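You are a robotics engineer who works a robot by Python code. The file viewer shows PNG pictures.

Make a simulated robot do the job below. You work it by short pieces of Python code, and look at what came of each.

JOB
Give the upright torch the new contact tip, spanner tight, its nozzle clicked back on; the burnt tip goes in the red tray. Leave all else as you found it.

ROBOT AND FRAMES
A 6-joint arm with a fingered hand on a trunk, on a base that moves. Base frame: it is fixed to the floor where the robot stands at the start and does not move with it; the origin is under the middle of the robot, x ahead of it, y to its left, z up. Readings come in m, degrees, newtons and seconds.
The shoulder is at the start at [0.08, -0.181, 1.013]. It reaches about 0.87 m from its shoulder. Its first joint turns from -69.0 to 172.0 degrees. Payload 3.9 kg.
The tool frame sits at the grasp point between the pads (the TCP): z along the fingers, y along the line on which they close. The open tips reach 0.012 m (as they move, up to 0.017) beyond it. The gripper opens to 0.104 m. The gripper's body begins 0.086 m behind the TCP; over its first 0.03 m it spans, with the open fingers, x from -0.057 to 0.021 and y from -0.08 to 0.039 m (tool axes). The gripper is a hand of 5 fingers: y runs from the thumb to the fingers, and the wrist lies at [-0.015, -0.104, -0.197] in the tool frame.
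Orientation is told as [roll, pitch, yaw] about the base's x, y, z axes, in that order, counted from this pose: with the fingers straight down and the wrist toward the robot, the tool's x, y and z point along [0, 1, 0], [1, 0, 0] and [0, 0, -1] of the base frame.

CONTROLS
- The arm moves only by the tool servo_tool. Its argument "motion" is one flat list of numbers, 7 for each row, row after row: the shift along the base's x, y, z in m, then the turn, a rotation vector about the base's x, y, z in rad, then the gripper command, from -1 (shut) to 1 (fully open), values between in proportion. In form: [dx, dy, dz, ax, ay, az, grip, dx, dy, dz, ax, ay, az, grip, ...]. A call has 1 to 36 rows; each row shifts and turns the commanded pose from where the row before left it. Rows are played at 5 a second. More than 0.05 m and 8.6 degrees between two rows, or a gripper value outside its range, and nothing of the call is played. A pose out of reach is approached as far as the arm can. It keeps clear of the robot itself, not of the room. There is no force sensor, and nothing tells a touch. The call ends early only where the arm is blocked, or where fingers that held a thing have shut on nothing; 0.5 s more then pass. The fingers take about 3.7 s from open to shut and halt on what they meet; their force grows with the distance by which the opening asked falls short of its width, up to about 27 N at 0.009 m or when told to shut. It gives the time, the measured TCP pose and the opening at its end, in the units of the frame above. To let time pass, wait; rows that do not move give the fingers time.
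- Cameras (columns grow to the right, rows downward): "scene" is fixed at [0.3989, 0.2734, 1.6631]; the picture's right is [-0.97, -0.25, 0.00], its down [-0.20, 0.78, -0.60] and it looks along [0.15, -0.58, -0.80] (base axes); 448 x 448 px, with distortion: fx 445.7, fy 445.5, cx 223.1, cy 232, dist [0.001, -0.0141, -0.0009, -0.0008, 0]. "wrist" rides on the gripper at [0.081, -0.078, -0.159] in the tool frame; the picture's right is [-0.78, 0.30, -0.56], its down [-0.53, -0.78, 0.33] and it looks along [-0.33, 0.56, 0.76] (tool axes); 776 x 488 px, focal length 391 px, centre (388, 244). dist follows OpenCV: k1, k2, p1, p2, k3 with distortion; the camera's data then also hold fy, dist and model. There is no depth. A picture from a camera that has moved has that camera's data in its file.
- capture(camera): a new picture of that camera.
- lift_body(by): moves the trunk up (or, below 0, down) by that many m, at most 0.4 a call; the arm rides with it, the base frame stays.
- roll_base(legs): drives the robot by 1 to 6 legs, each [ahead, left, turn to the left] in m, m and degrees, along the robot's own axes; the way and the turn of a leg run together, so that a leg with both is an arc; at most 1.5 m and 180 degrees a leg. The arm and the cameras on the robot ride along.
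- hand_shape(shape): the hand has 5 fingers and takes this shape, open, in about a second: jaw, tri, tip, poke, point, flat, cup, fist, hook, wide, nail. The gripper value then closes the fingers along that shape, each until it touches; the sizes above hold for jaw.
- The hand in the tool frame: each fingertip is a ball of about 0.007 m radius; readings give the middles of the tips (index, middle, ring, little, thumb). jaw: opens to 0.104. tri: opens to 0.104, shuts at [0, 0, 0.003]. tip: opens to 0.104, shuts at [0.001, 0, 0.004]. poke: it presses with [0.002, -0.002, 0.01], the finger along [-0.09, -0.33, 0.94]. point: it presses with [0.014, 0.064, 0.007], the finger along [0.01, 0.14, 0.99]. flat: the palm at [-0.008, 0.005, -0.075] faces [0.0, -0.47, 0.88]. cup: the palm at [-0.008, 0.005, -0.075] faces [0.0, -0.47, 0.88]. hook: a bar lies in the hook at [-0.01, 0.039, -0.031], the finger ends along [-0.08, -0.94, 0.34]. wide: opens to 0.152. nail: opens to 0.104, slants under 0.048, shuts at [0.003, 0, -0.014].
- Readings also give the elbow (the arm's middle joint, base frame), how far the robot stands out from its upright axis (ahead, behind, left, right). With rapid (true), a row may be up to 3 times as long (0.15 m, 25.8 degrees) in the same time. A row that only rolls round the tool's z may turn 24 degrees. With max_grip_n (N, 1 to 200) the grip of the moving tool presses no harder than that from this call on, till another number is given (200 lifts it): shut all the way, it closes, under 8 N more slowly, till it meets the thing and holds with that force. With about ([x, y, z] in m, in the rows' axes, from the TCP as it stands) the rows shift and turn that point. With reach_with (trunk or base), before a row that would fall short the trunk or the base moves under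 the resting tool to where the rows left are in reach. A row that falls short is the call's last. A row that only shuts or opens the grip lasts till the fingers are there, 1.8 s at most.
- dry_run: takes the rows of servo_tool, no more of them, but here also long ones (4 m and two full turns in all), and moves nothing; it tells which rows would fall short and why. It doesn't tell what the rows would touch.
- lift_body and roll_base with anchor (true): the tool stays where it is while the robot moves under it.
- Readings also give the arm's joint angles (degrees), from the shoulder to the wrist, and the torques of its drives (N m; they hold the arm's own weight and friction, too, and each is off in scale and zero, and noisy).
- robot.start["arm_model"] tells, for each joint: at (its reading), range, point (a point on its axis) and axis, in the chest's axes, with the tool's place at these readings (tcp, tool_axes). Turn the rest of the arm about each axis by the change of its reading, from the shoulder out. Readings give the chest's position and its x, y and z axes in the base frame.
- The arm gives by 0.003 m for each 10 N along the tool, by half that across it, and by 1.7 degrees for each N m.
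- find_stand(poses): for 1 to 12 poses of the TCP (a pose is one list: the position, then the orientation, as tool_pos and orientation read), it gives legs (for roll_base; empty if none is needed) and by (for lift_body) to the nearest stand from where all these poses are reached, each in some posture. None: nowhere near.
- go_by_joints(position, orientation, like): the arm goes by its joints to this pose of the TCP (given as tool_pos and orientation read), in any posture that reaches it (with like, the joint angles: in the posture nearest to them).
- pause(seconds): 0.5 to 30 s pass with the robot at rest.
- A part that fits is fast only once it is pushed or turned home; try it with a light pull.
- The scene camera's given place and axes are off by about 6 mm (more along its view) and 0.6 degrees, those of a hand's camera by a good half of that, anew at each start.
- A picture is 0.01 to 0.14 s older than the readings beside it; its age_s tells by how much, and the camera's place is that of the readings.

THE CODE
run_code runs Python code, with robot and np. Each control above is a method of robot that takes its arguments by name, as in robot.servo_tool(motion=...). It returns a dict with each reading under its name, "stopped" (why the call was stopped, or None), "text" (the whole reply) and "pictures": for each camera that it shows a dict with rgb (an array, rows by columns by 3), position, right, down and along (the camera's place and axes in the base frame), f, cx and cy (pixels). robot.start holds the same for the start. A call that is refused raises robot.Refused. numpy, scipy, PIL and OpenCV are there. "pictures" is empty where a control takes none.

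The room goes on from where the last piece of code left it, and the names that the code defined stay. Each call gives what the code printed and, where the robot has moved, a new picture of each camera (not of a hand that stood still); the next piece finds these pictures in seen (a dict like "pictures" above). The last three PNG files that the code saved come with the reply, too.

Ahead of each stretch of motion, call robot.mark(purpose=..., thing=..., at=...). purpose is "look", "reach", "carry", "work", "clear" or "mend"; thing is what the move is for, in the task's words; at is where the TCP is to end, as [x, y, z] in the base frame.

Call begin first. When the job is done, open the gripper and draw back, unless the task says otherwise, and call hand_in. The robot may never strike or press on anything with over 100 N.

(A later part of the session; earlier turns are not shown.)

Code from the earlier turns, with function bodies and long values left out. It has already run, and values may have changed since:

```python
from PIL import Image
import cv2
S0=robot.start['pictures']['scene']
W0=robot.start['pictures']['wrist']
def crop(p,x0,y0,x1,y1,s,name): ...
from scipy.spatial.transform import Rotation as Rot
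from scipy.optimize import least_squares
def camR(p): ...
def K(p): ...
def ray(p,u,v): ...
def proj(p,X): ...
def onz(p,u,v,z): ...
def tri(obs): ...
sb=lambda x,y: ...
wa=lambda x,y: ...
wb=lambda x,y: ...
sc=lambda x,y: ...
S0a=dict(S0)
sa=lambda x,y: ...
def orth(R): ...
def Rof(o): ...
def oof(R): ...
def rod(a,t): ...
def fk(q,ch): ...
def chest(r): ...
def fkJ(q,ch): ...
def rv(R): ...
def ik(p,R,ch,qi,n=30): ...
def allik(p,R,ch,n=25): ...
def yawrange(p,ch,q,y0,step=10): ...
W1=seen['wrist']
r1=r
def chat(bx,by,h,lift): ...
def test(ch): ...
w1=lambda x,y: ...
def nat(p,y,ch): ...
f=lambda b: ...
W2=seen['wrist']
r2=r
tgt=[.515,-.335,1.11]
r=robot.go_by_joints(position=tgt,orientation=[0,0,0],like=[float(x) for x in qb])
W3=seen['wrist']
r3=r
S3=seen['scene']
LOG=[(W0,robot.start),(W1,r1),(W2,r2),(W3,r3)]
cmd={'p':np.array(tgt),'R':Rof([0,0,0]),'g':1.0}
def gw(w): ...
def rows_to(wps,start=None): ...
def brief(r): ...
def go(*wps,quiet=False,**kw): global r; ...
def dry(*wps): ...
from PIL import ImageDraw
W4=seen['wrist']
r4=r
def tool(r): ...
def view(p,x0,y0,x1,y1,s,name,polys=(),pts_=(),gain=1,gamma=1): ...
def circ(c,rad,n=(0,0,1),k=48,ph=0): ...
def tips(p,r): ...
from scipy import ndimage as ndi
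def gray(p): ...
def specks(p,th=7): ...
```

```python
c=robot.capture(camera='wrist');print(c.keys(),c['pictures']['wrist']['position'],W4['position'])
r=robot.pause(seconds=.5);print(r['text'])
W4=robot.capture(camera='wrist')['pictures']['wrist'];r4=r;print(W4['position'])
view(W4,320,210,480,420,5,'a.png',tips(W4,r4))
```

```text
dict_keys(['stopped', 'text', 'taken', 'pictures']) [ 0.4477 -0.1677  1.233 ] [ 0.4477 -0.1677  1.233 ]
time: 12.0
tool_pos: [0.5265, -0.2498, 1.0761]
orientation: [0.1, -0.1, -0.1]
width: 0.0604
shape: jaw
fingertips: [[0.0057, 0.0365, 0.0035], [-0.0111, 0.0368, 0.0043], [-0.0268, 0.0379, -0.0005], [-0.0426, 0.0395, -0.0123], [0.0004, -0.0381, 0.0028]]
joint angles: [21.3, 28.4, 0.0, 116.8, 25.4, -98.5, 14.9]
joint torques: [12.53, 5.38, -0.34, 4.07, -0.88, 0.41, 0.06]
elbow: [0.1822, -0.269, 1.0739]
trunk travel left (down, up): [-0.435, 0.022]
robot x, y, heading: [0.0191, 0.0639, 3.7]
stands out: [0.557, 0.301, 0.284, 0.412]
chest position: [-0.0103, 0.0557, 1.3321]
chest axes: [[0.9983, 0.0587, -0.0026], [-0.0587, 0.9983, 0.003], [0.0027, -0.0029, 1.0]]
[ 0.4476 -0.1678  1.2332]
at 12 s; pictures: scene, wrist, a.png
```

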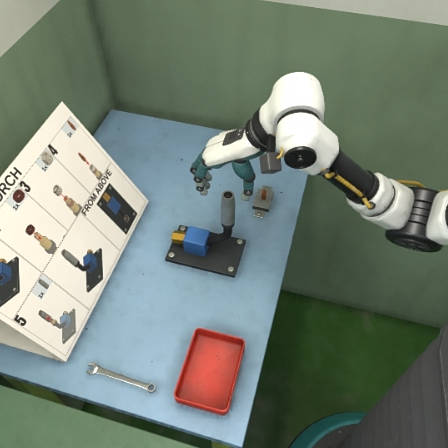

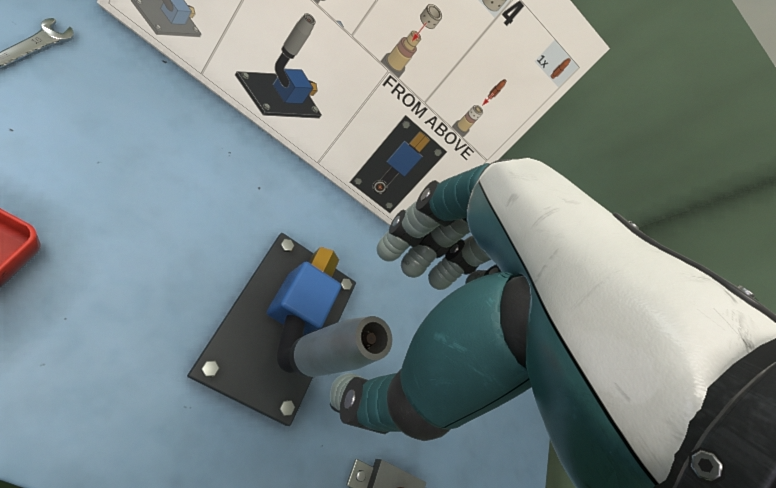

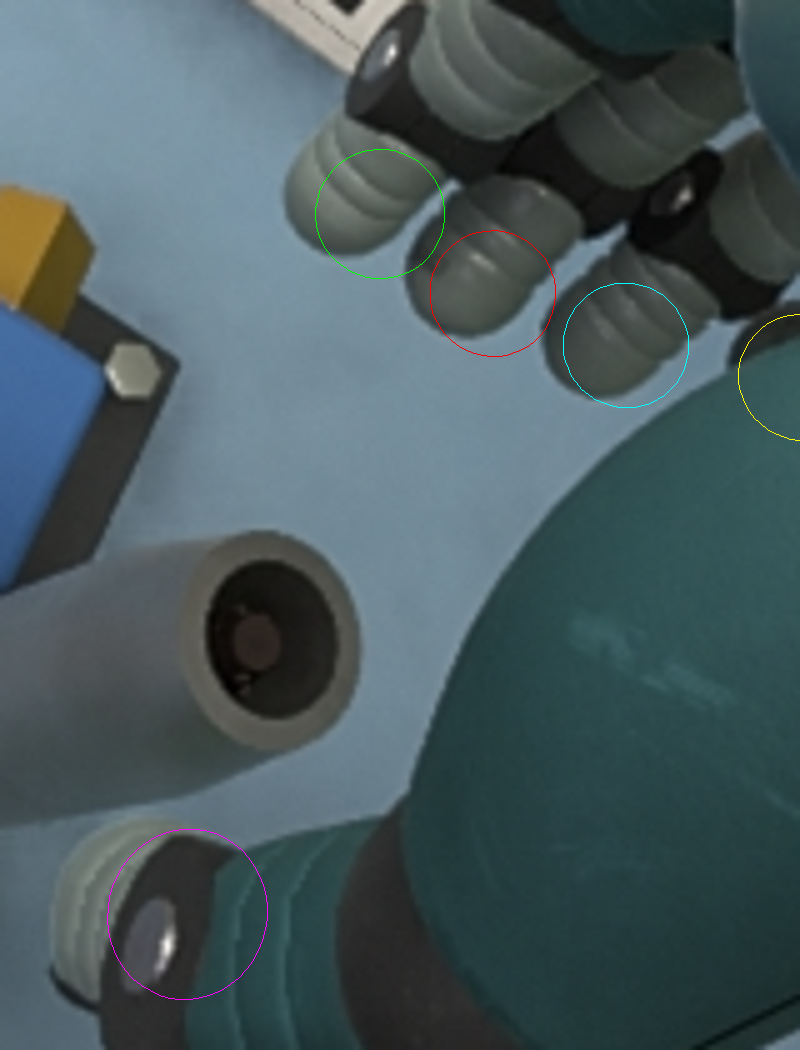

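```python
LOG[-1]=(W4,r4)
MN_t=np.array([.081,-.078,-.159]);MN_R=orth(np.array([[-0.7762,0.2951,-0.5573],[-0.5342,-0.7772,0.3325],[-0.335,0.5558,0.7608]]).T)
SP={'s1':(0.930,-0.6075),'s2':(0.717,-0.531),'s3':(0.489,-0.3455),'s4':(0.572,-0.4265),'s5':(0.595,-0.465),'s6':(0.402,-0.305),'s7':(0.439,-0.476),'s8':(0.441,-0.601),'s9':(0.71,-0.123),'s10':(0.693,-0.168),'s11':(0.76,-0.018),'s12':(0.622,-0.0445),'s13':(0.474,-0.2167),'s14':(0.608,0.0146),'s15':(0.4975,-0.106),'s16':(0.464,-0.1145),'s17':(.830,.0115)}
LM={k:np.array([*v,.85]) for k,v in SP.items()}
LM.update({'b1':np.array([.506,-.217,.862]),'b2':np.array([.504,-.293,.862]),'b3':np.array([.641,-.297,.862]),'b4':np.array([.643,-.221,.862])})
def bolt(p,X):
    uv=proj(p,X);dist=np.linalg.norm(X-p['position']);rad=.0075*p['f']/((X-p['position'])@p['along'])
    n=int(rad*1.3+6);x,y=int(round(uv[0])),int(round(uv[1]));g=gray(p)
    if x-n<0 or y-n<0 or x+n>=g.shape[1] or y+n>=g.shape[0]: return None
    c=p['rgb'][y-n:y+n+1,x-n:x+n+1].astype(float);c=cv2.resize(c,None,fx=4,fy=4,interpolation=cv2.INTER_CUBIC)
    m=(c.mean(2)>88)&(c[...,2]<c[...,0]*1.02)
    m=ndi.binary_fill_holes(ndi.binary_opening(m,iterations=2));l,k=ndi.label(m);best=None
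    for i in range(1,k+1):
        a=(l==i).sum()/16;cy,cx=ndi.center_of_mass(l==i);q=np.array([x-n+(cx+.5)/4-.5,y-n+(cy+.5)/4-.5])
        if .45*np.pi*rad**2<a<1.4*np.pi*rad**2 and np.linalg.norm(q-uv)<7: best=q
    return best
def observe(p,tol=.007):
    o={}
    for u,v,d in specks(p):
        X=onz(p,u,v,LM['s2'][2]);ds={k:np.linalg.norm(X-LM[k]) for k in SP};k=min(ds,key=ds.get)
        if ds[k]<tol and (k not in o or d>o[k][2]): o[k]=(u,v,d)
    o={k:v[:2] for k,v in o.items()}
    for k in('b1','b2','b3','b4'):
        b=bolt(p,LM[k])
        if b is not None:o[k]=tuple(b)
    return o
FR=[]
def addframe(p,r,c=None,extra=None,drop=(),pp=None):
    o=observe(pp or p);o.update(extra or {})
    for k in drop:o.pop(k,None)
    Rt=camR(p)@MN_R.T;tt=p['position']-Rt@MN_t
    FR.append(dict(p=p,r=r,o=o,cam=(tt,Rt),c=c,x=np.zeros(6)));return FR[-1]
LM['noz']=np.array([.526,-.254,1.05])
addframe(W0,robot.start);addframe(W1,r1,extra={'noz':w1(343,136)},drop=['b4']);addframe(W2,r2,extra={'noz':(50+300/4-.5,672/4-.5)})
addframe(W3,r3,(np.array(tgt),Rof([0,0,0])),extra={'noz':(160+475/8-.5,200+441/8-.5)})
addframe(W4,r4,(cmd['p'],cmd['R']),extra={'noz':(320+271/5-.5,210+641/5-.5)})
for F in FR: print({k:np.round(v,1).tolist() for k,v in F['o'].items()})
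SO={'s1':(118.2,128.6),'s8':(287.6,158.4),'s2':(181.2,159.3),'s7':(280.9,192),'s10':(142.9,273.7),'s9':(128.2,289.4),'s15':(222,317.8),'s14':(151.5,361.2),'b1':sb(566,692),'b2':sb(627,500),'b3':sb(228,407),'b4':sb(151,592),'noz':sb(547,175)}
FT=[(np.array(r4['fingertips'][i]),(320+a/5-.5,210+b/5-.5)) for i,(a,b) in enumerate([(350,190),(470,277),(605,337)])]
E=lambda v:Rot.from_rotvec(v).as_matrix()
CAL={'m':np.zeros(6),'s':np.zeros(6),'b':np.zeros(12)}
def pin(Xc): return Xc[...,:2]/Xc[...,2:]*391+np.array([388,244.])
def scenecam(p,s=None):
    s=CAL['s'] if s is None else s;q=dict(p);R=E(s[3:])@camR(S0);q['position']=S0['position']+s[:3];q['right'],q['down'],q['along']=R.T;return q
def fres(F,x,m,b,L):
    t=F['cam'][0]+x[:3];R=E(x[3:])@F['cam'][1];cp=t+R@(MN_t+m[:3]);cR=R@E(m[3:])@MN_R
    out=[(x[:3]-b[:3])/.0008,(x[3:]-b[3:6])/.002]
    tr,Rr=tool(F['r']);out+=[(t-tr-b[6:9])/.0007,(rv(R@Rr.T)-b[9:])/.002]
    if F['c'] is not None: out+=[(t-F['c'][0])/.0006,rv(R@F['c'][1].T)/.003]
    ks=[k for k in F['o'] if k in L]
    if ks: out.append(((pin((np.array([L[k] for k in ks])-cp)@cR)-np.array([F['o'][k] for k in ks]))/np.array([[.35 if k[0]=='b' else .22] for k in ks])).ravel())
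    return np.concatenate(out)
def ba(show=True,ftw=2.0):
    ks=list(LM);n=len(FR)
    x0=np.r_[CAL['m'],CAL['s'],CAL['b'],np.ravel([LM[k] for k in ks]),np.ravel([F['x'] for F in FR])];L0={k:LM[k].copy() for k in ks}
    def un(x): return x[:6],x[6:12],x[12:24],dict(zip(ks,x[24:24+3*len(ks)].reshape(-1,3))),x[24+3*len(ks):].reshape(-1,6)
    def res(x):
        m,s,b,L,X=un(x)
        out=[m[:3]/.003,m[3:]/.005,s[:3]/.007,s[3:]/.01,b[:3]/.0007,b[3:6]/.002,b[6:9]/.001,b[9:]/.002]
        z=np.array([L[k][2] for k in SP]);out.append((z-z.mean())/.0001)
        z=np.array([L[k][2] for k in ks if k in('b1','b2','b3','b4')]);out.append((z-z.mean())/.0002)
        out.append(np.ravel([(L[k]-L0[k])/.05 for k in ks]))
        for F,xx in zip(FR,X): out.append(fres(F,xx,m,b,L))
        out.append(((proj(scenecam(S0,s),[L[k] for k in SO])-np.array(list(SO.values())))/.3).ravel())
        cR=E(m[3:])@MN_R
        for f_,uv in FT: out.append((pin((f_-MN_t-m[:3])@cR)-uv)/ftw)
        return np.concatenate(out)
    so=least_squares(res,x0,x_scale=.001,loss='soft_l1',f_scale=1.5,max_nfev=30)
    m,s,b,L,X=un(so.x);CAL.update(m=m,s=s,b=b);LM.update(L)
    for F,xx in zip(FR,X):F['x']=xx
    sd=np.sqrt(np.diag(np.linalg.inv(so.jac.T@so.jac)))
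    print('cost',so.cost,len(so.fun)-len(x0),'\nmount',m,'+-',sd[:6],'\nscene',s,'\nbias',b)
    if show:
        for i,k in enumerate(ks):
            if k[0]!='s' or k=='s2': print(k,L[k],sd[24+3*i:27+3*i])
        for F in FR[-6:]:
            t,R=truetool(F);e=fres(F,F['x'],m,b,L);print(t,oof(R).round(2),'cmd err',None if F['c'] is None else (t-F['c'][0])*1000,'max',np.abs(e).max().round(1),len(F['o']))
def truetool(F): return F['cam'][0]+F['x'][:3],E(F['x'][3:])@F['cam'][1]
def camat(t,R,p):
    m=CAL['m'];q=dict(p);q['position']=t+R@(MN_t+m[:3]);q['right'],q['down'],q['along']=(R@E(m[3:])@MN_R).T;return q
def cam(F): return camat(*truetool(F),F['p'])
ba()
```

```text
{'s1': [406.5, 73.8], 's2': [334.7, 112.0], 's3': [126.1, 124.9], 's4': [229.2, 125.7], 's5': [263.3, 133.4], 's6': [25.0, 153.4], 's7': [208.3, 222.2], 's8': [299.5, 274.8], 'b2': [88.1, 78.2], 'b3': [169.5, 23.0]}
{'s9': [80.4, 66.4], 's10': [98.7, 87.6], 's1': [337.8, 151.1], 's2': [273.9, 191.6], 's5': [216.6, 215.5], 's6': [55.9, 249.3], 's7': [174.5, 284.5], 's8': [238.8, 316.9], 'b1': [48.2, 165.8], 'b2': [95.2, 194.6], 'b3': [150.4, 144.6], 'noz': [73.5, 103.9]}
{'s9': [124.8, 113.0], 's10': [140.7, 133.8], 's1': [365.3, 194.1], 's2': [302.6, 236.7], 's5': [246.8, 261.9], 's6': [92.2, 298.6], 's7': [203.6, 333.8], 's8': [264.1, 367.2], 'b1': [89.8, 214.5], 'b2': [132.7, 243.1], 'b3': [187.2, 191.2], 'b4': [150.5, 164.3], 'noz': [124.5, 167.5]}
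{'s11': [88.6, 21.9], 's9': [154.2, 112.9], 's12': [8.7, 114.2], 's10': [184.6, 148.7], 's2': [432.5, 293.3], 's5': [369.5, 351.2], 's13': [88.1, 352.4], 's4': [336.4, 354.9], 's3': [236.3, 398.0], 'b1': [114.8, 315.4], 'b2': [197.2, 358.1], 'b3': [271.7, 244.2], 'b4': [209.1, 203.0], 'noz': [218.9, 254.6]}
{'s17': [176.9, 11.0], 's11': [164.1, 61.4], 's14': [10.8, 129.6], 's9': [229.2, 152.4], 's12': [97.9, 162.1], 's10': [258.7, 187.8], 's15': [64.9, 318.4], 's16': [42.3, 364.3], 's13': [184.6, 406.6], 's3': [321.7, 445.4], 'b1': [209.8, 368.0], 'b2': [286.8, 407.6], 'b3': [346.1, 283.6], 'b4': [287.0, 244.4], 'noz': [373.7, 337.7]}
cost 23.130282555901303 223 
mount [-0.0036  0.0004  0.0026  0.0042  0.0021 -0.0029] +- [0.0015 0.0017 0.0024 0.0018 0.0017 0.0021] 
scene [-0.0056  0.0082  0.0175 -0.0059 -0.0046 -0.0064] 
bias [ 0.     -0.0011  0.0003  0.0005  0.0001  0.0004 -0.0003 -0.0003 -0.0011  0.0002  0.      0.0005]
s2 [ 0.7117 -0.5316  0.8508] [0.002  0.0016 0.0024]
b1 [ 0.5042 -0.2208  0.8657] [0.0018 0.0015 0.0025]
b2 [ 0.5013 -0.2967  0.8656] [0.0018 0.0015 0.0025]
b3 [ 0.6374 -0.3018  0.8657] [0.0018 0.0015 0.0025]
b4 [ 0.6401 -0.2257  0.8657] [0.0018 0.0015 0.0025]
noz [ 0.5204 -0.2598  1.0575] [0.0018 0.0015 0.0024]
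[ 0.3043 -0.5818  1.1515] [0.1  0.13 0.08] cmd err None max 0.9 10
[ 0.3026 -0.5822  1.4507] [0.05 0.16 0.17] cmd err None max 0.9 12
[ 0.3556 -0.4998  1.4526] [-0.04  0.19  3.59] cmd err None max 1.1 13
[ 0.515  -0.3349  1.11  ] [-0.14  0.04 -0.04] cmd err [-0.0398  0.0776  0.0479] max 1.6 14
[ 0.5262 -0.2503  1.075 ] [ 0.1   0.02 -0.02] cmd err [0.1634 0.7233 0.0108] max 1.2 15
at 12 s; pictures: none, as the robot has not moved
```

```python
S4=seen['scene']
def tipsT(p,t,R,ft,rad=.007):
    return [proj(p,circ(t+R@np.array(f_),rad,t+R@np.array(f_)-p['position'])) for f_ in ft]
view(S4,185,155,265,235,12,'a.png',tipsT(scenecam(S4),*truetool(FR[4]),r4['fingertips']))
view(S3,195,105,285,170,12,'b.png',tipsT(scenecam(S4),*truetool(FR[3]),r3['fingertips']))
view(S0,325,25,415,90,12,'c.png',tipsT(scenecam(S4),*truetool(FR[0]),r3['fingertips']))
```

```text
at 12 s; pictures: a.png, b.png, c.png
```

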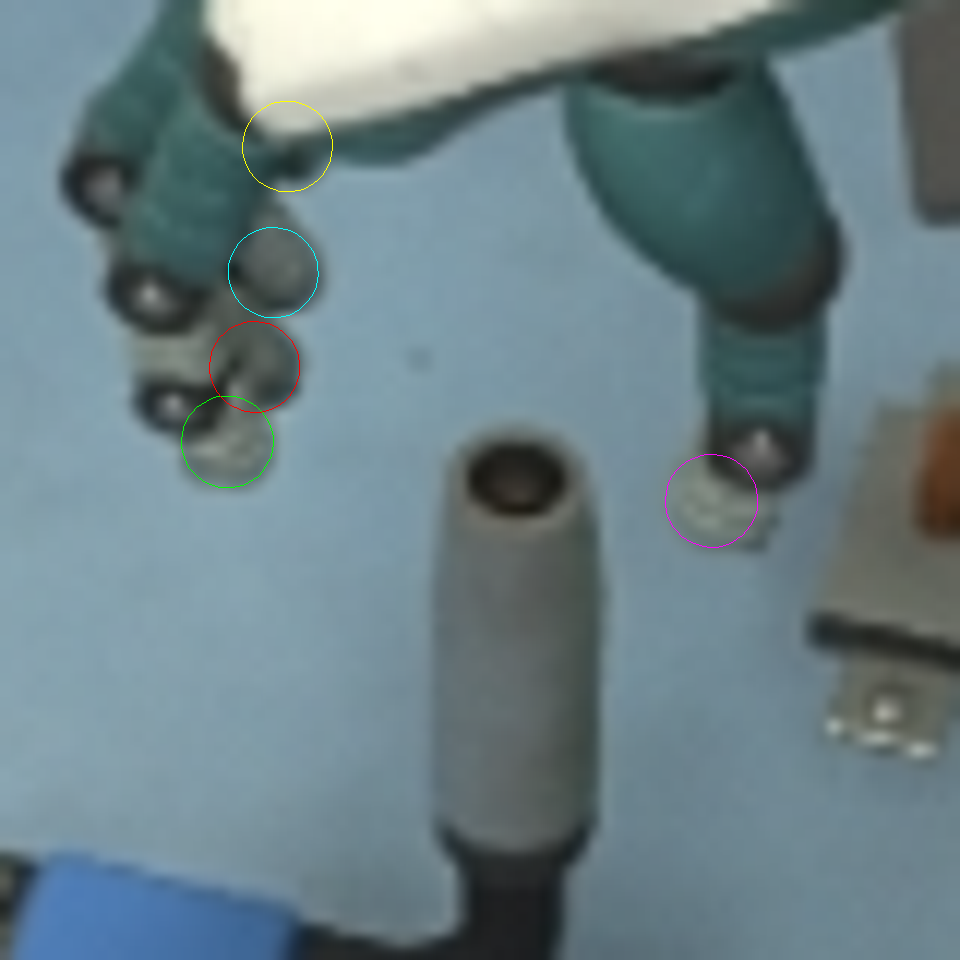

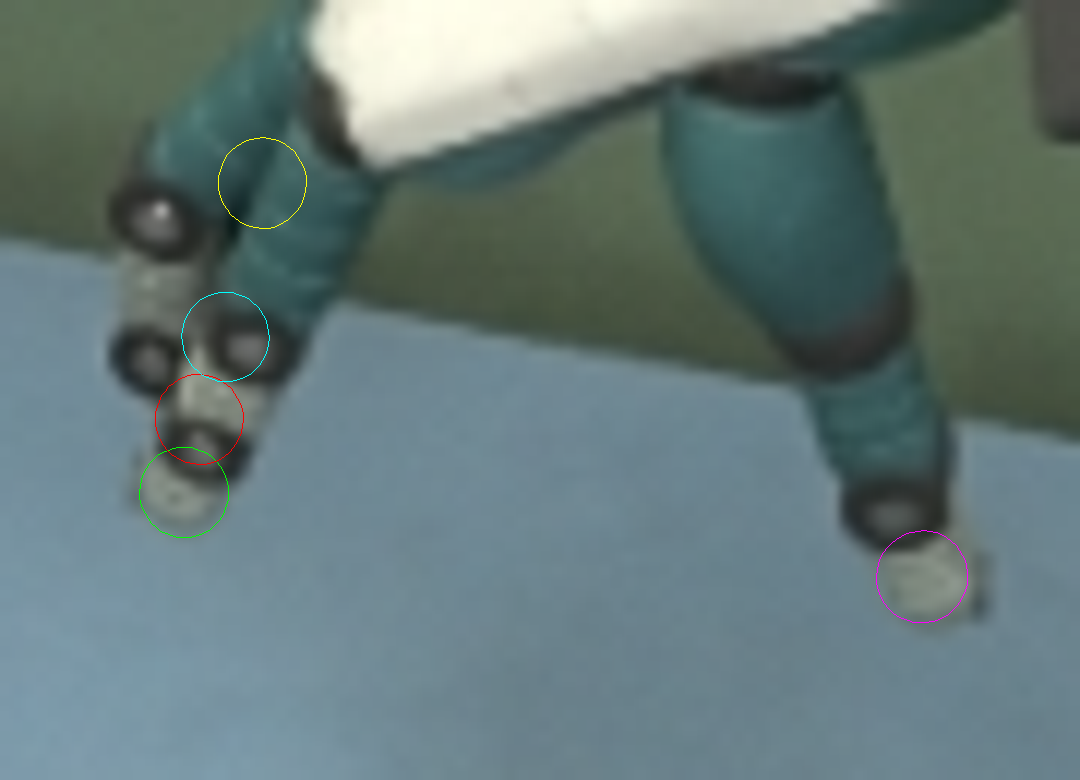

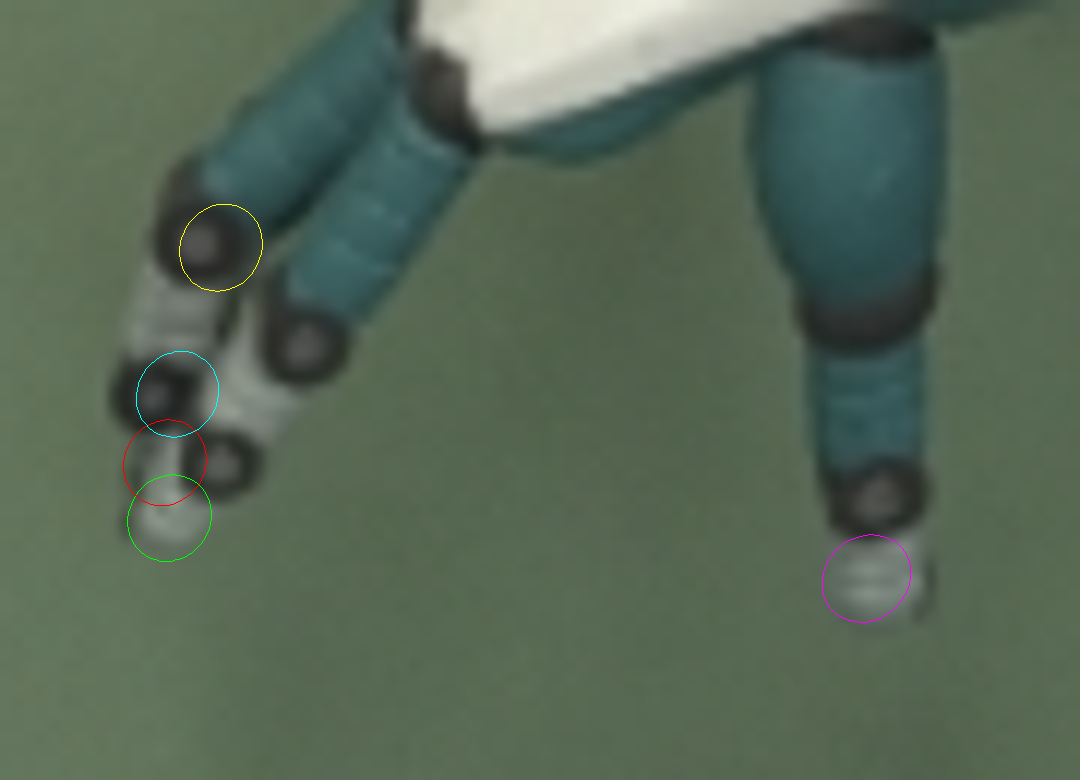

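```python
N=LM['noz'].copy()
def stack(p,xy,prof): return [proj(p,circ([xy[0],xy[1],z],rad)) for z,rad in prof]
prof=[(N[2],.011),(N[2]-.02,.0135),(N[2]-.085,.0135),(N[2],.0075)]
view(W4,270,300,405,395,8,'a.png',stack(cam(FR[4]),N,prof))
view(W3,160,225,255,325,9,'b.png',stack(cam(FR[3]),N,prof))
view(S0a,205,185,250,245,14,'c.png',stack(scenecam(S0),N,prof))
```

```text
at 12 s; pictures: a.png, b.png, c.png
```

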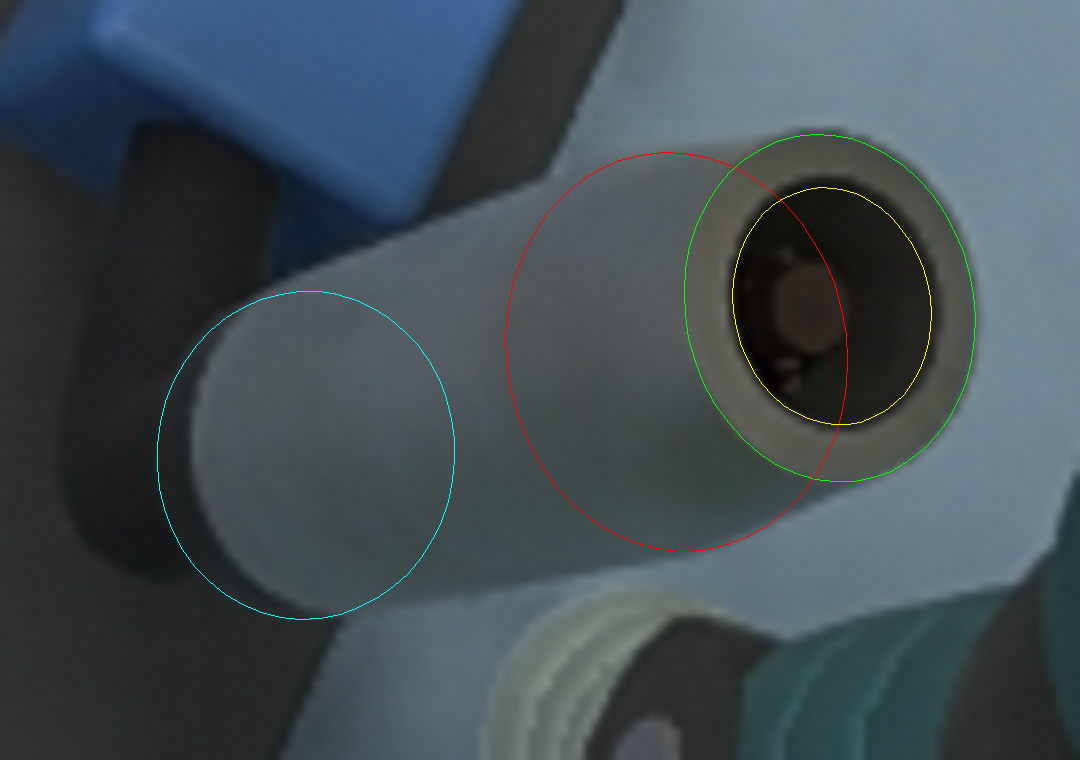

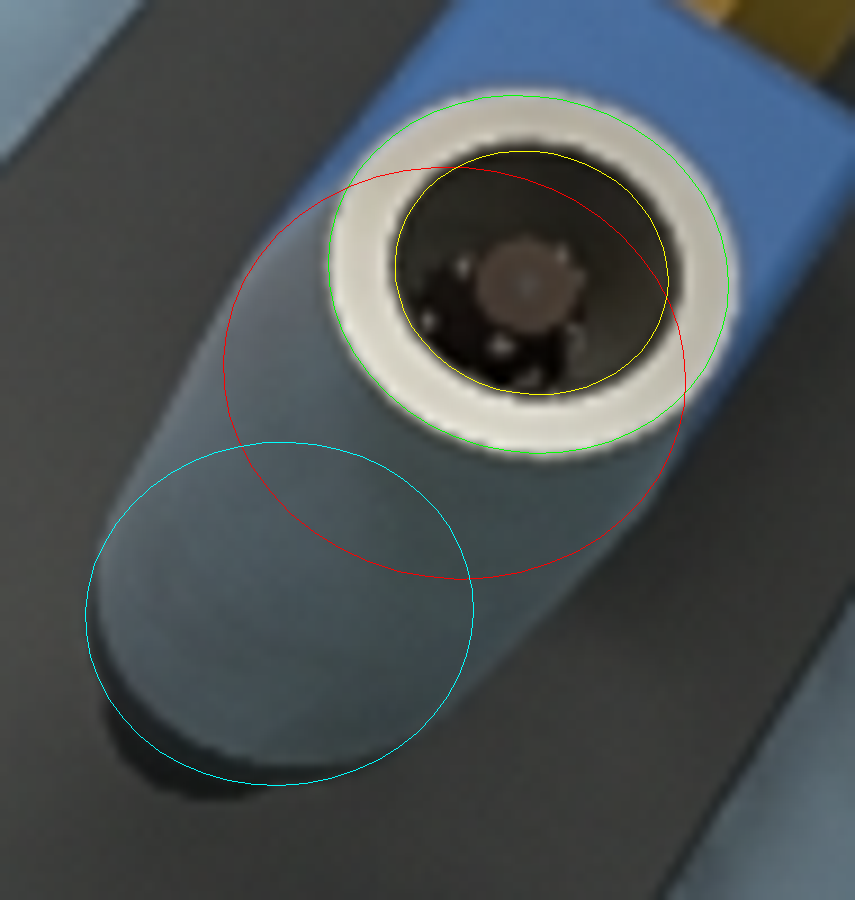

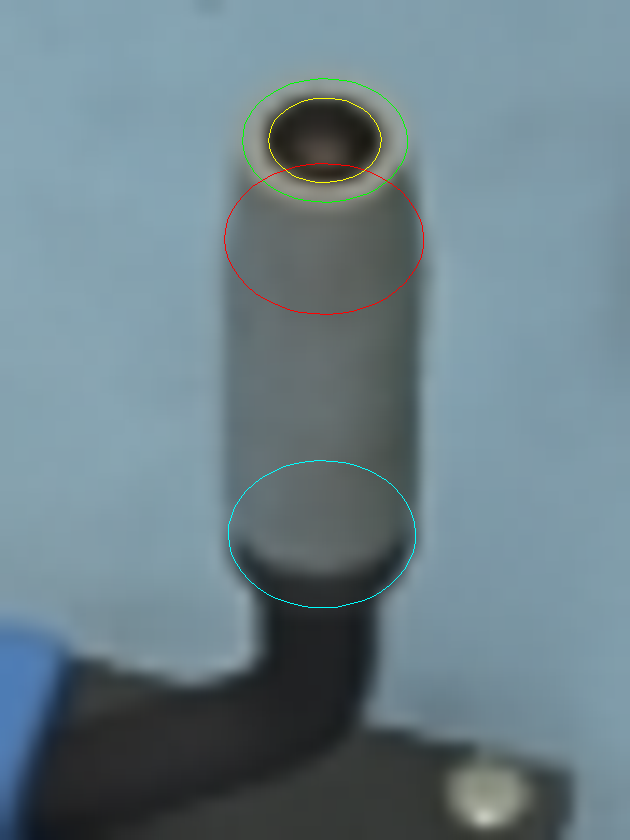

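```python
G=np.array([N[0]-.0005,N[1]+.002,1.028])
robot.mark(purpose='reach',thing='nozzle',at=G.tolist())
go(dict(p=[G[0],G[1],1.066],v=.012),dict(p=G,g=gw(.046),v=.012))
def shot(add=True,**kw):
    p=robot.capture(camera='wrist')['pictures']['wrist']
    Rt=camR(p)@MN_R.T;tt=p['position']-Rt@MN_t
    pp=camat(cmd['p'],cmd['R'],p)
    F=addframe(p,r,(cmd['p'].copy(),cmd['R'].copy()) if add else None,pp=pp,**kw)
    so=least_squares(lambda x:fres(F,x,CAL['m'],CAL['b'],LM),np.zeros(6),x_scale=.001,loss='soft_l1',f_scale=1.5);F['x']=so.x
    c=cam(F);bad=[k for k in F['o'] if k in LM and np.linalg.norm(proj(c,LM[k])-F['o'][k])>2.0]
    if bad:
        for k in bad:F['o'].pop(k)
        so=least_squares(lambda x:fres(F,x,CAL['m'],CAL['b'],LM),so.x,x_scale=.001,loss='soft_l1',f_scale=1.5);F['x']=so.x
    if not add: FR.pop()
    t,R=truetool(F);print('seen tool',t,oof(R).round(2),'err mm',((t-cmd['p'])*1000).round(2),'n',len(F['o']),'bad',bad,'max',np.abs(so.fun).max().round(1))
    return F
F=shot()
view(F['p'],290,190,460,400,5,'a.png',stack(cam(F),N,prof[:2])+tipsT(cam(F),*truetool(F),r['fingertips']))
```

```text
t 13.9 stopped None pos [0.5202, -0.2577, 1.0275] ori [0.1, -0.1, -0.1] w 0.0466 
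 q [14.7, 29.0, 0.0, 115.0, 24.5, -90.2, 14.5] tau [11.3, 5.41, -0.43, 4.09, -0.88, 0.5, 0.05]
seen tool [ 0.5208 -0.2571  1.0272] [ 0.13  0.01 -0.01] err mm [ 0.82  0.74 -0.76] n 12 bad [] max 2.6
at 14 s; pictures: scene, wrist, a.png
```

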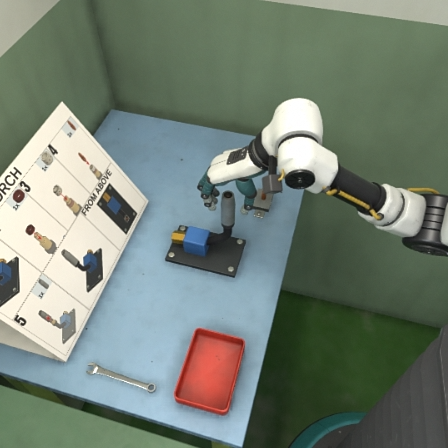

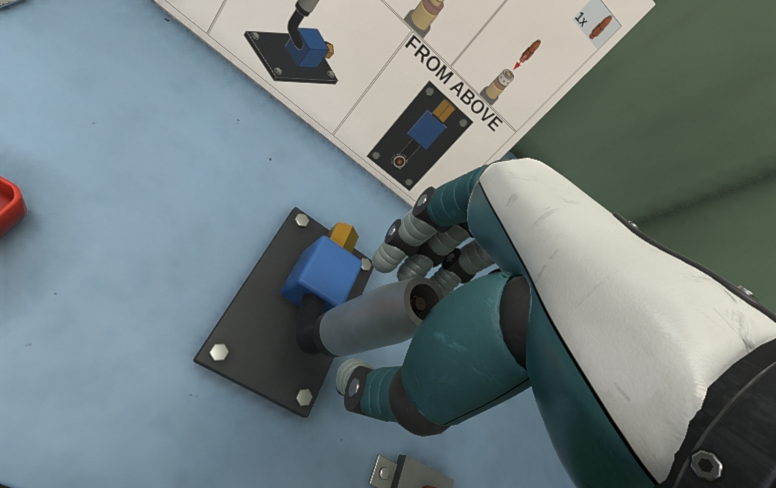

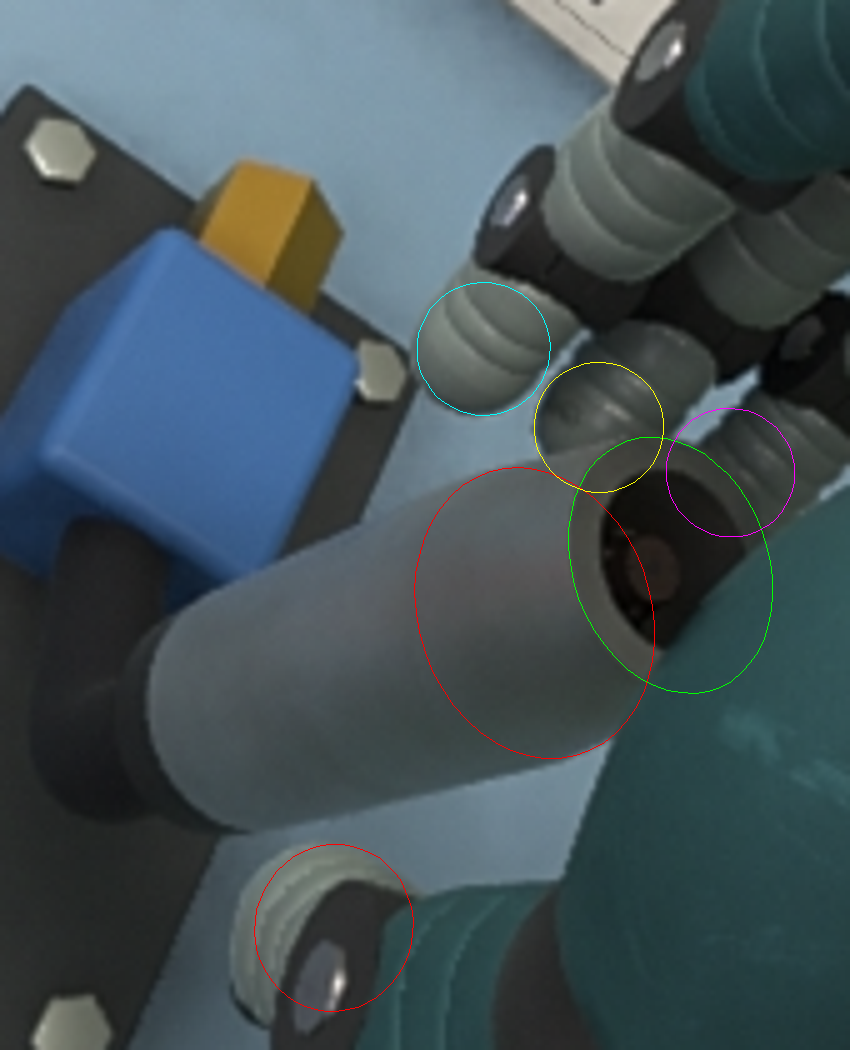

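```python
F['o'].pop('b3',None)
go(dict(g=-1,n=1));print(r['fingertips'])
go(dict(n=2));print(r['fingertips'])
F=shot(drop=['b3']);Fgrip=F
t,R=truetool(F);print('nozzle in tool',R.T@(N-t))
```

```text
t 16.0 stopped None pos [0.5201, -0.2572, 1.0273] ori [0.1, -0.1, 0.0] w 0.0179 
 q [14.6, 29.0, 0.0, 115.0, 24.5, -90.1, 14.5] tau [11.34, 5.69, -0.24, 4.01, -1.57, 0.46, 0.07]
[[0.006, 0.0165, 0.0037], [-0.0114, 0.0193, 0.0037], [-0.0265, 0.0118, -0.0004], [-0.042, 0.0137, -0.0119], [0.0015, -0.0157, 0.0023]]
t 16.6 stopped None pos [0.5203, -0.2563, 1.0272] ori [0.1, -0.1, 0.0] w 0.0171 
 q [14.5, 29.0, 0.0, 115.0, 24.6, -90.1, 14.5] tau [12.17, 6.01, -0.01, 4.44, -1.8, 0.45, 0.05]
[[0.0062, 0.0151, 0.0034], [-0.0114, 0.0193, 0.0037], [-0.0283, 0.0116, 0.0002], [-0.042, 0.0137, -0.0119], [0.0014, -0.0157, 0.0017]]
seen tool [ 0.5204 -0.2566  1.0271] [ 0.1  -0.03  0.05] err mm [ 0.42  1.23 -0.91] n 11 bad [] max 2.1
nozzle in tool [-0.0032  0.0001 -0.0304]
at 17 s; pictures: scene, wrist
```

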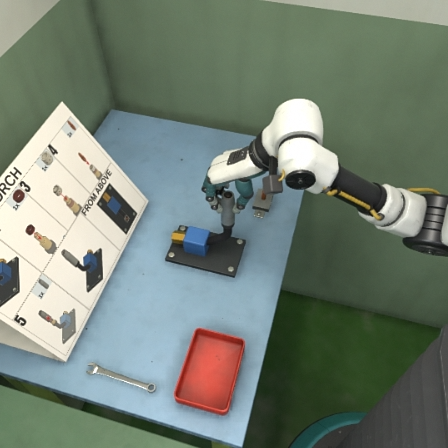

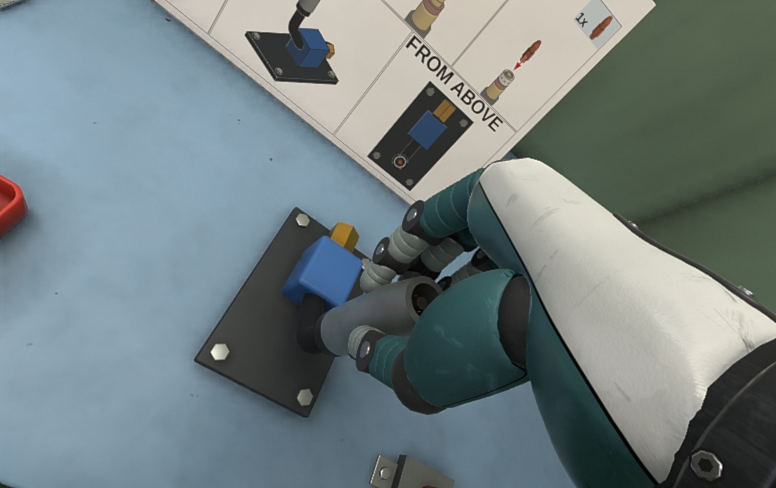

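```python
robot.mark(purpose='work',thing='nozzle',at=(G+[0,0,.095]).tolist())
go(dict(p=G+[0,0,.02],v=.0025));print(r['fingertips'])
F=shot(drop=['b3'])
view(F['p'],270,210,460,400,5,'a.png',gamma=.8)
```

```text
t 18.5 stopped None pos [0.5211, -0.2575, 1.0473] ori [0.1, -0.1, -0.1] w 0.0166 
 q [16.7, 29.9, 0.0, 116.3, 25.8, -93.2, 15.3] tau [12.59, 5.84, -0.43, 4.74, -0.94, 0.45, 0.08]
[[0.005, 0.0143, 0.0027], [-0.0114, 0.0198, 0.0052], [-0.0283, 0.0116, 0.0002], [-0.042, 0.0137, -0.0119], [0.0011, -0.0137, 0.0021]]
seen tool [ 0.5211 -0.2574  1.0471] [ 0.13 -0.03  0.  ] err mm [ 1.2   0.43 -0.92] n 11 bad [] max 2.0
at 19 s; pictures: scene, wrist, a.png
```

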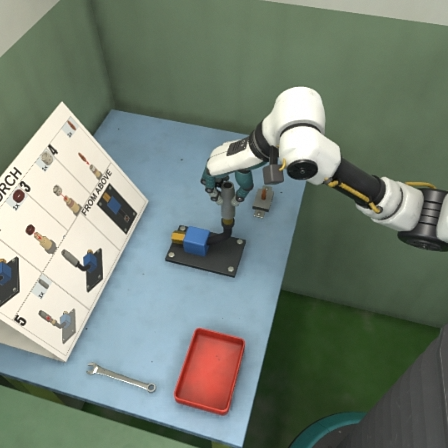

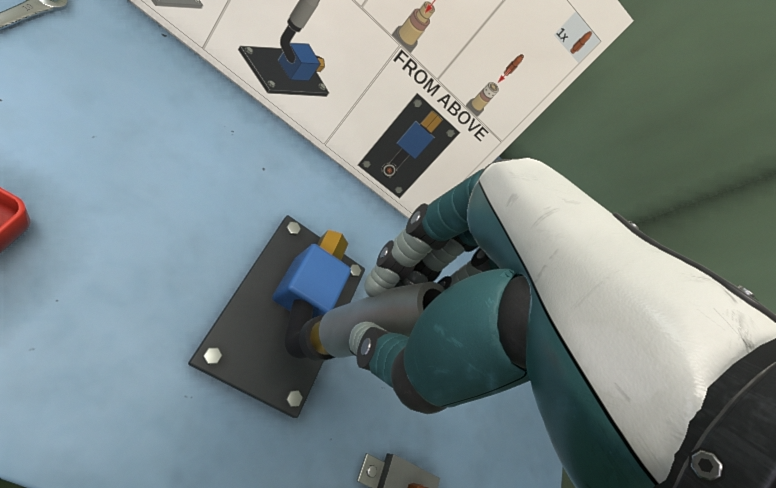

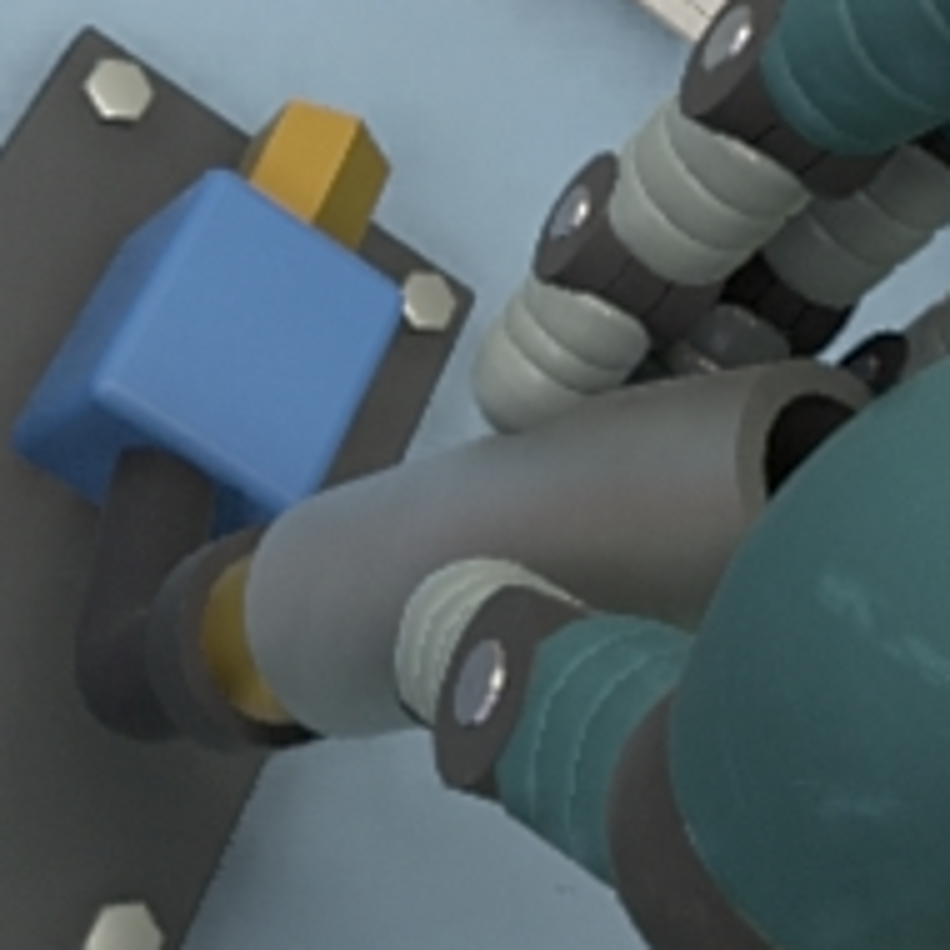

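```python
S5=seen['scene']
def stack3(p,top,ax,prof): return [proj(p,circ(np.array(top)-np.array(ax)*d,rad,ax)) for d,rad in prof]
NP=[(0,.0113),(.02,.0135),(.0775,.0135),(0,.008)]
view(F['p'],290,250,460,380,6,'a.png',stack3(cam(F),N+[0,0,.02],[0,0,1],NP),gamma=.8)
view(S5,195,160,265,245,11,'b.png',stack3(scenecam(S5),N+[0,0,.02],[0,0,1],NP),gamma=.8)
view(Fgrip['p'],290,250,460,380,6,'c.png',stack3(cam(Fgrip),N,[0,0,1],NP),gamma=.8)
```

```text
at 19 s; pictures: a.png, b.png, c.png
```

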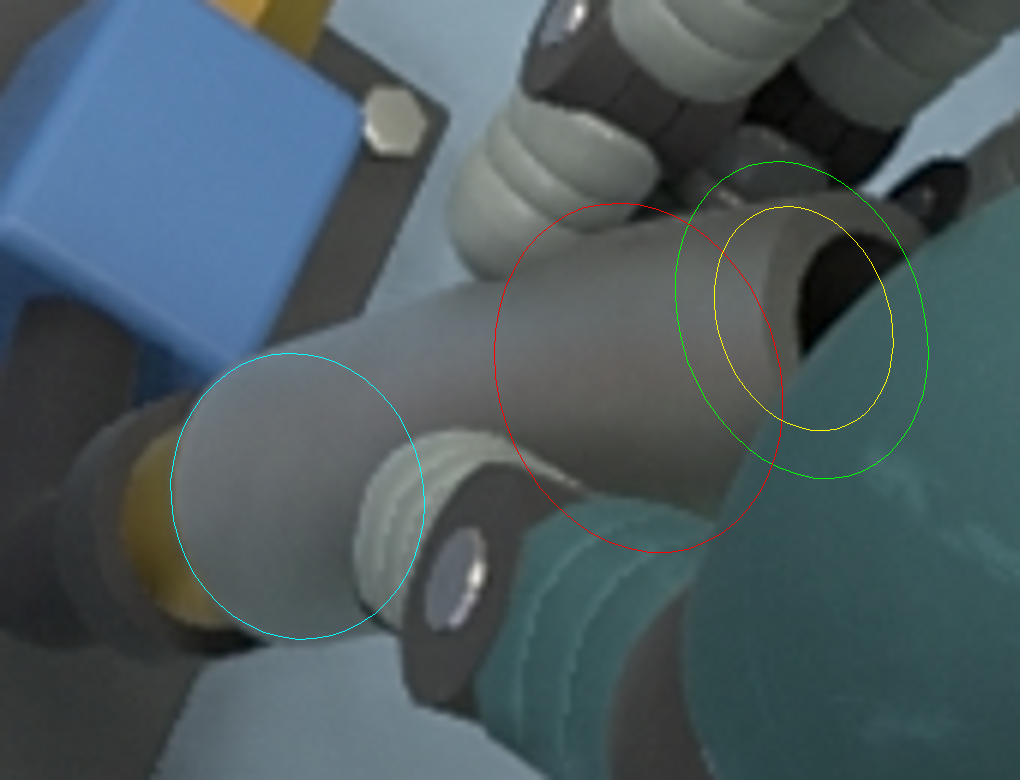

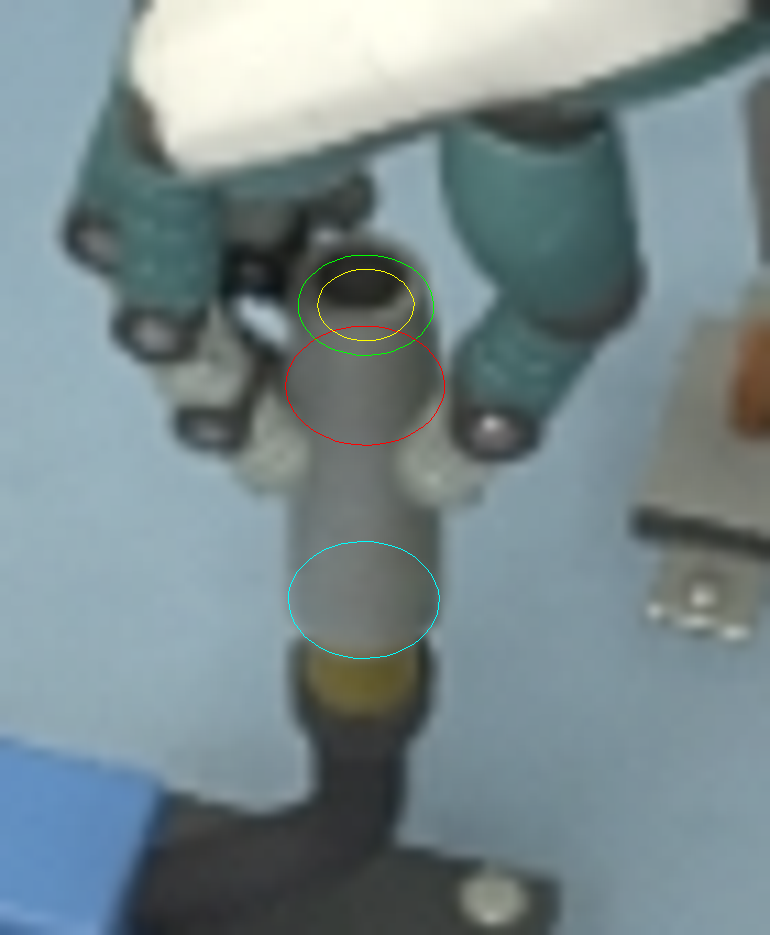

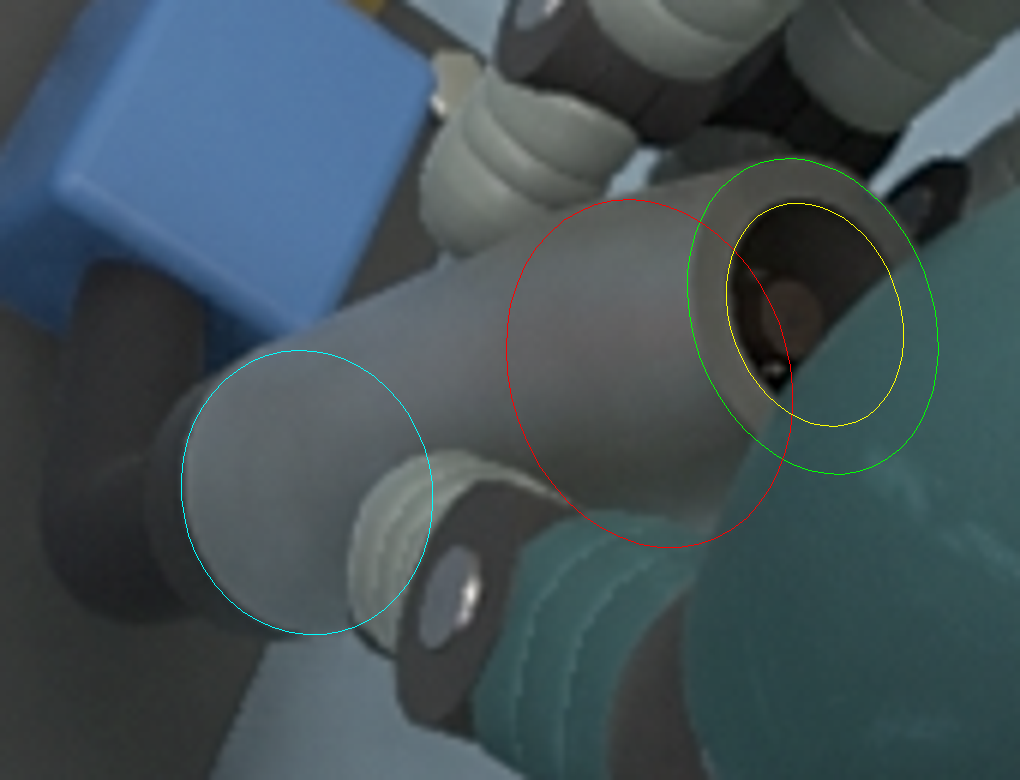

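```python
G2=np.array([.5203,-.2635,1.031])
robot.mark(purpose='mend',thing='nozzle',at=G2.tolist())
go(dict(p=G+[0,.002,.016],n=2),dict(p=G+[0,.002,.006],v=.003))
go(dict(g=gw(.042),n=1))
go(dict(p=G2,n=2))
F=shot(drop=['b3'])
view(F['p'],290,240,460,390,6,'a.png',stack3(cam(F),N,[0,0,1],NP),gamma=.8)
```

```text
t 20.8 stopped None pos [0.52, -0.2552, 1.0342] ori [0.1, -0.1, -0.1] w 0.0167 
 q [15.2, 28.7, 0.0, 115.8, 24.4, -91.5, 14.7] tau [11.35, 5.61, -0.48, 5.13, -0.99, 0.38, 0.12]
t 22.1 stopped None pos [0.5205, -0.2564, 1.0346] ori [0.0, -0.1, -0.1] w 0.0413 
 q [15.2, 29.0, 0.0, 115.8, 24.6, -91.5, 14.8] tau [11.52, 4.88, -0.24, 4.31, -0.92, 0.43, 0.04]
t 23.2 stopped None pos [0.5204, -0.264, 1.0315] ori [0.1, -0.1, -0.1] w 0.0412 
 q [14.5, 30.7, 0.0, 115.2, 26.1, -90.0, 15.2] tau [11.73, 6.1, -0.11, 4.37, -0.92, 0.5, 0.08]
seen tool [ 0.52   -0.2626  1.0309] [0.15 0.04 0.01] err mm [-0.33  0.86 -0.11] n 11 bad [] max 3.0
at 23 s; pictures: scene, wrist, a.png
```

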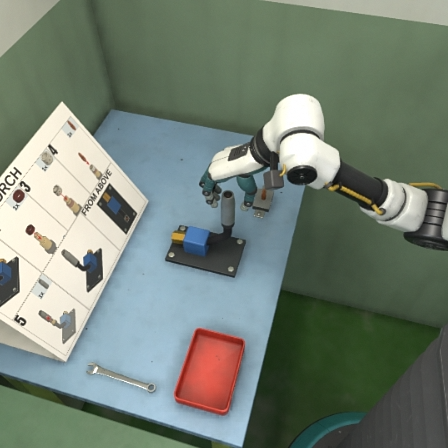

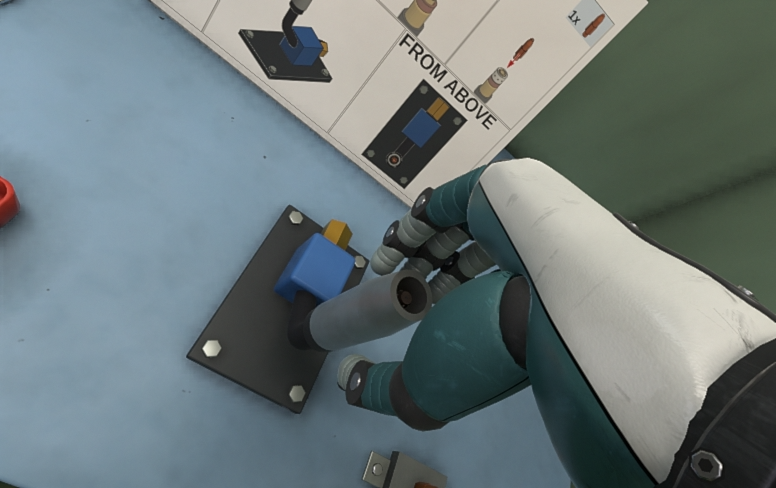

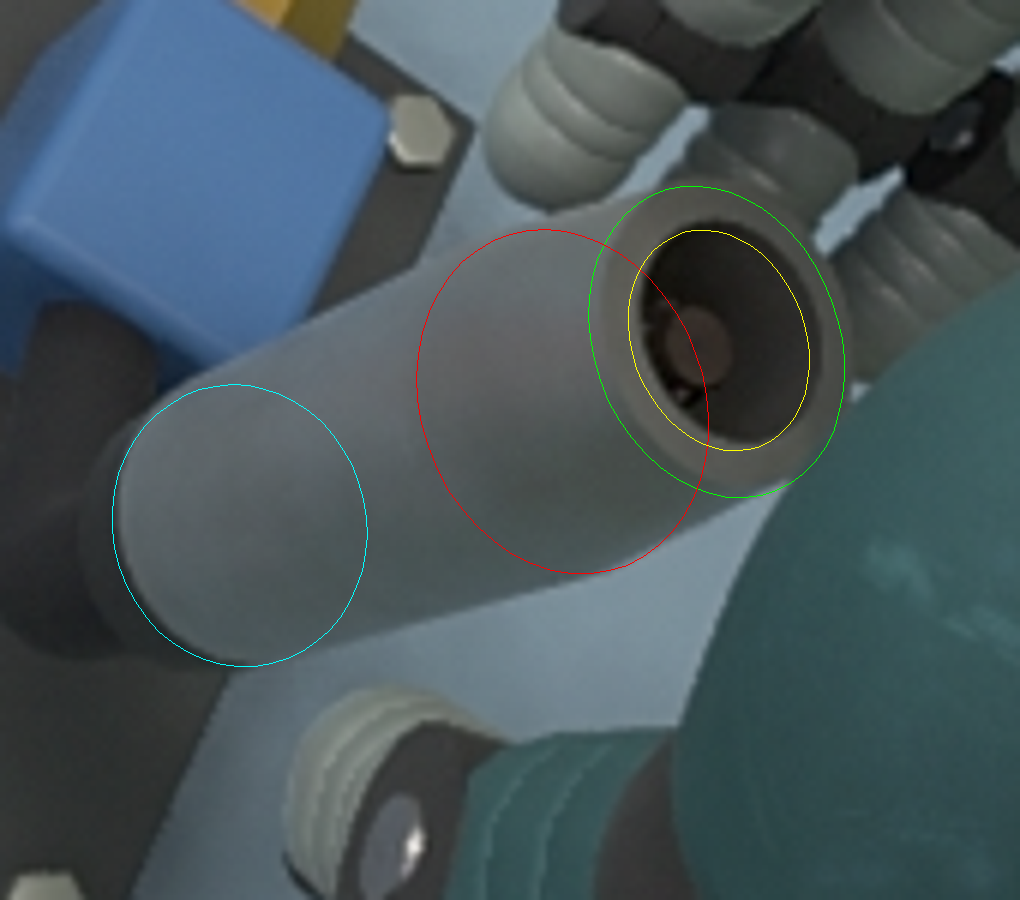

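```python
Funclick=F
go(dict(g=-1,n=1),max_grip_n=16);print(r['fingertips'])
robot.mark(purpose='carry',thing='nozzle',at=[.52,-.135,.901])
go(dict(p=G2+[0,0,.006],v=.003),dict(p=G2+[0,0,.03],v=.006));print(r['fingertips'])
F=shot(drop=['b3'])
view(F['p'],290,240,460,390,6,'a.png',stack3(cam(F),N+[0,0,.031],[0,0,1],NP),gamma=.8)
```

```text
t 24.9 stopped None pos [0.5205, -0.2642, 1.0316] ori [0.1, -0.1, -0.1] w 0.0186 
 q [14.5, 30.7, 0.0, 115.2, 26.0, -89.9, 15.3] tau [11.14, 5.68, 0.06, 4.22, -0.77, 0.36, 0.09]
[[0.0071, 0.0207, 0.0041], [-0.0116, 0.0158, 0.0041], [-0.0274, 0.012, 0.0014], [-0.0428, 0.0142, -0.0119], [-0.0005, -0.0141, 0.0031]]
t 26.6 stopped None pos [0.5197, -0.2632, 1.0614] ori [0.0, -0.1, -0.1] w 0.0173 
 q [17.7, 32.3, 0.0, 117.1, 28.2, -94.4, 16.6] tau [12.7, 4.93, -0.53, 4.3, -1.07, 0.51, 0.11]
[[0.0071, 0.0207, 0.0041], [-0.0109, 0.0153, 0.0046], [-0.0272, 0.0108, 0.0009], [-0.0428, 0.0142, -0.0119], [-0.0005, -0.0141, 0.0031]]
seen tool [ 0.5202 -0.2631  1.0611] [ 0.1   0.01 -0.04] err mm [-0.12  0.39  0.11] n 11 bad [] max 1.5
at 27 s; pictures: scene, wrist, a.png
```

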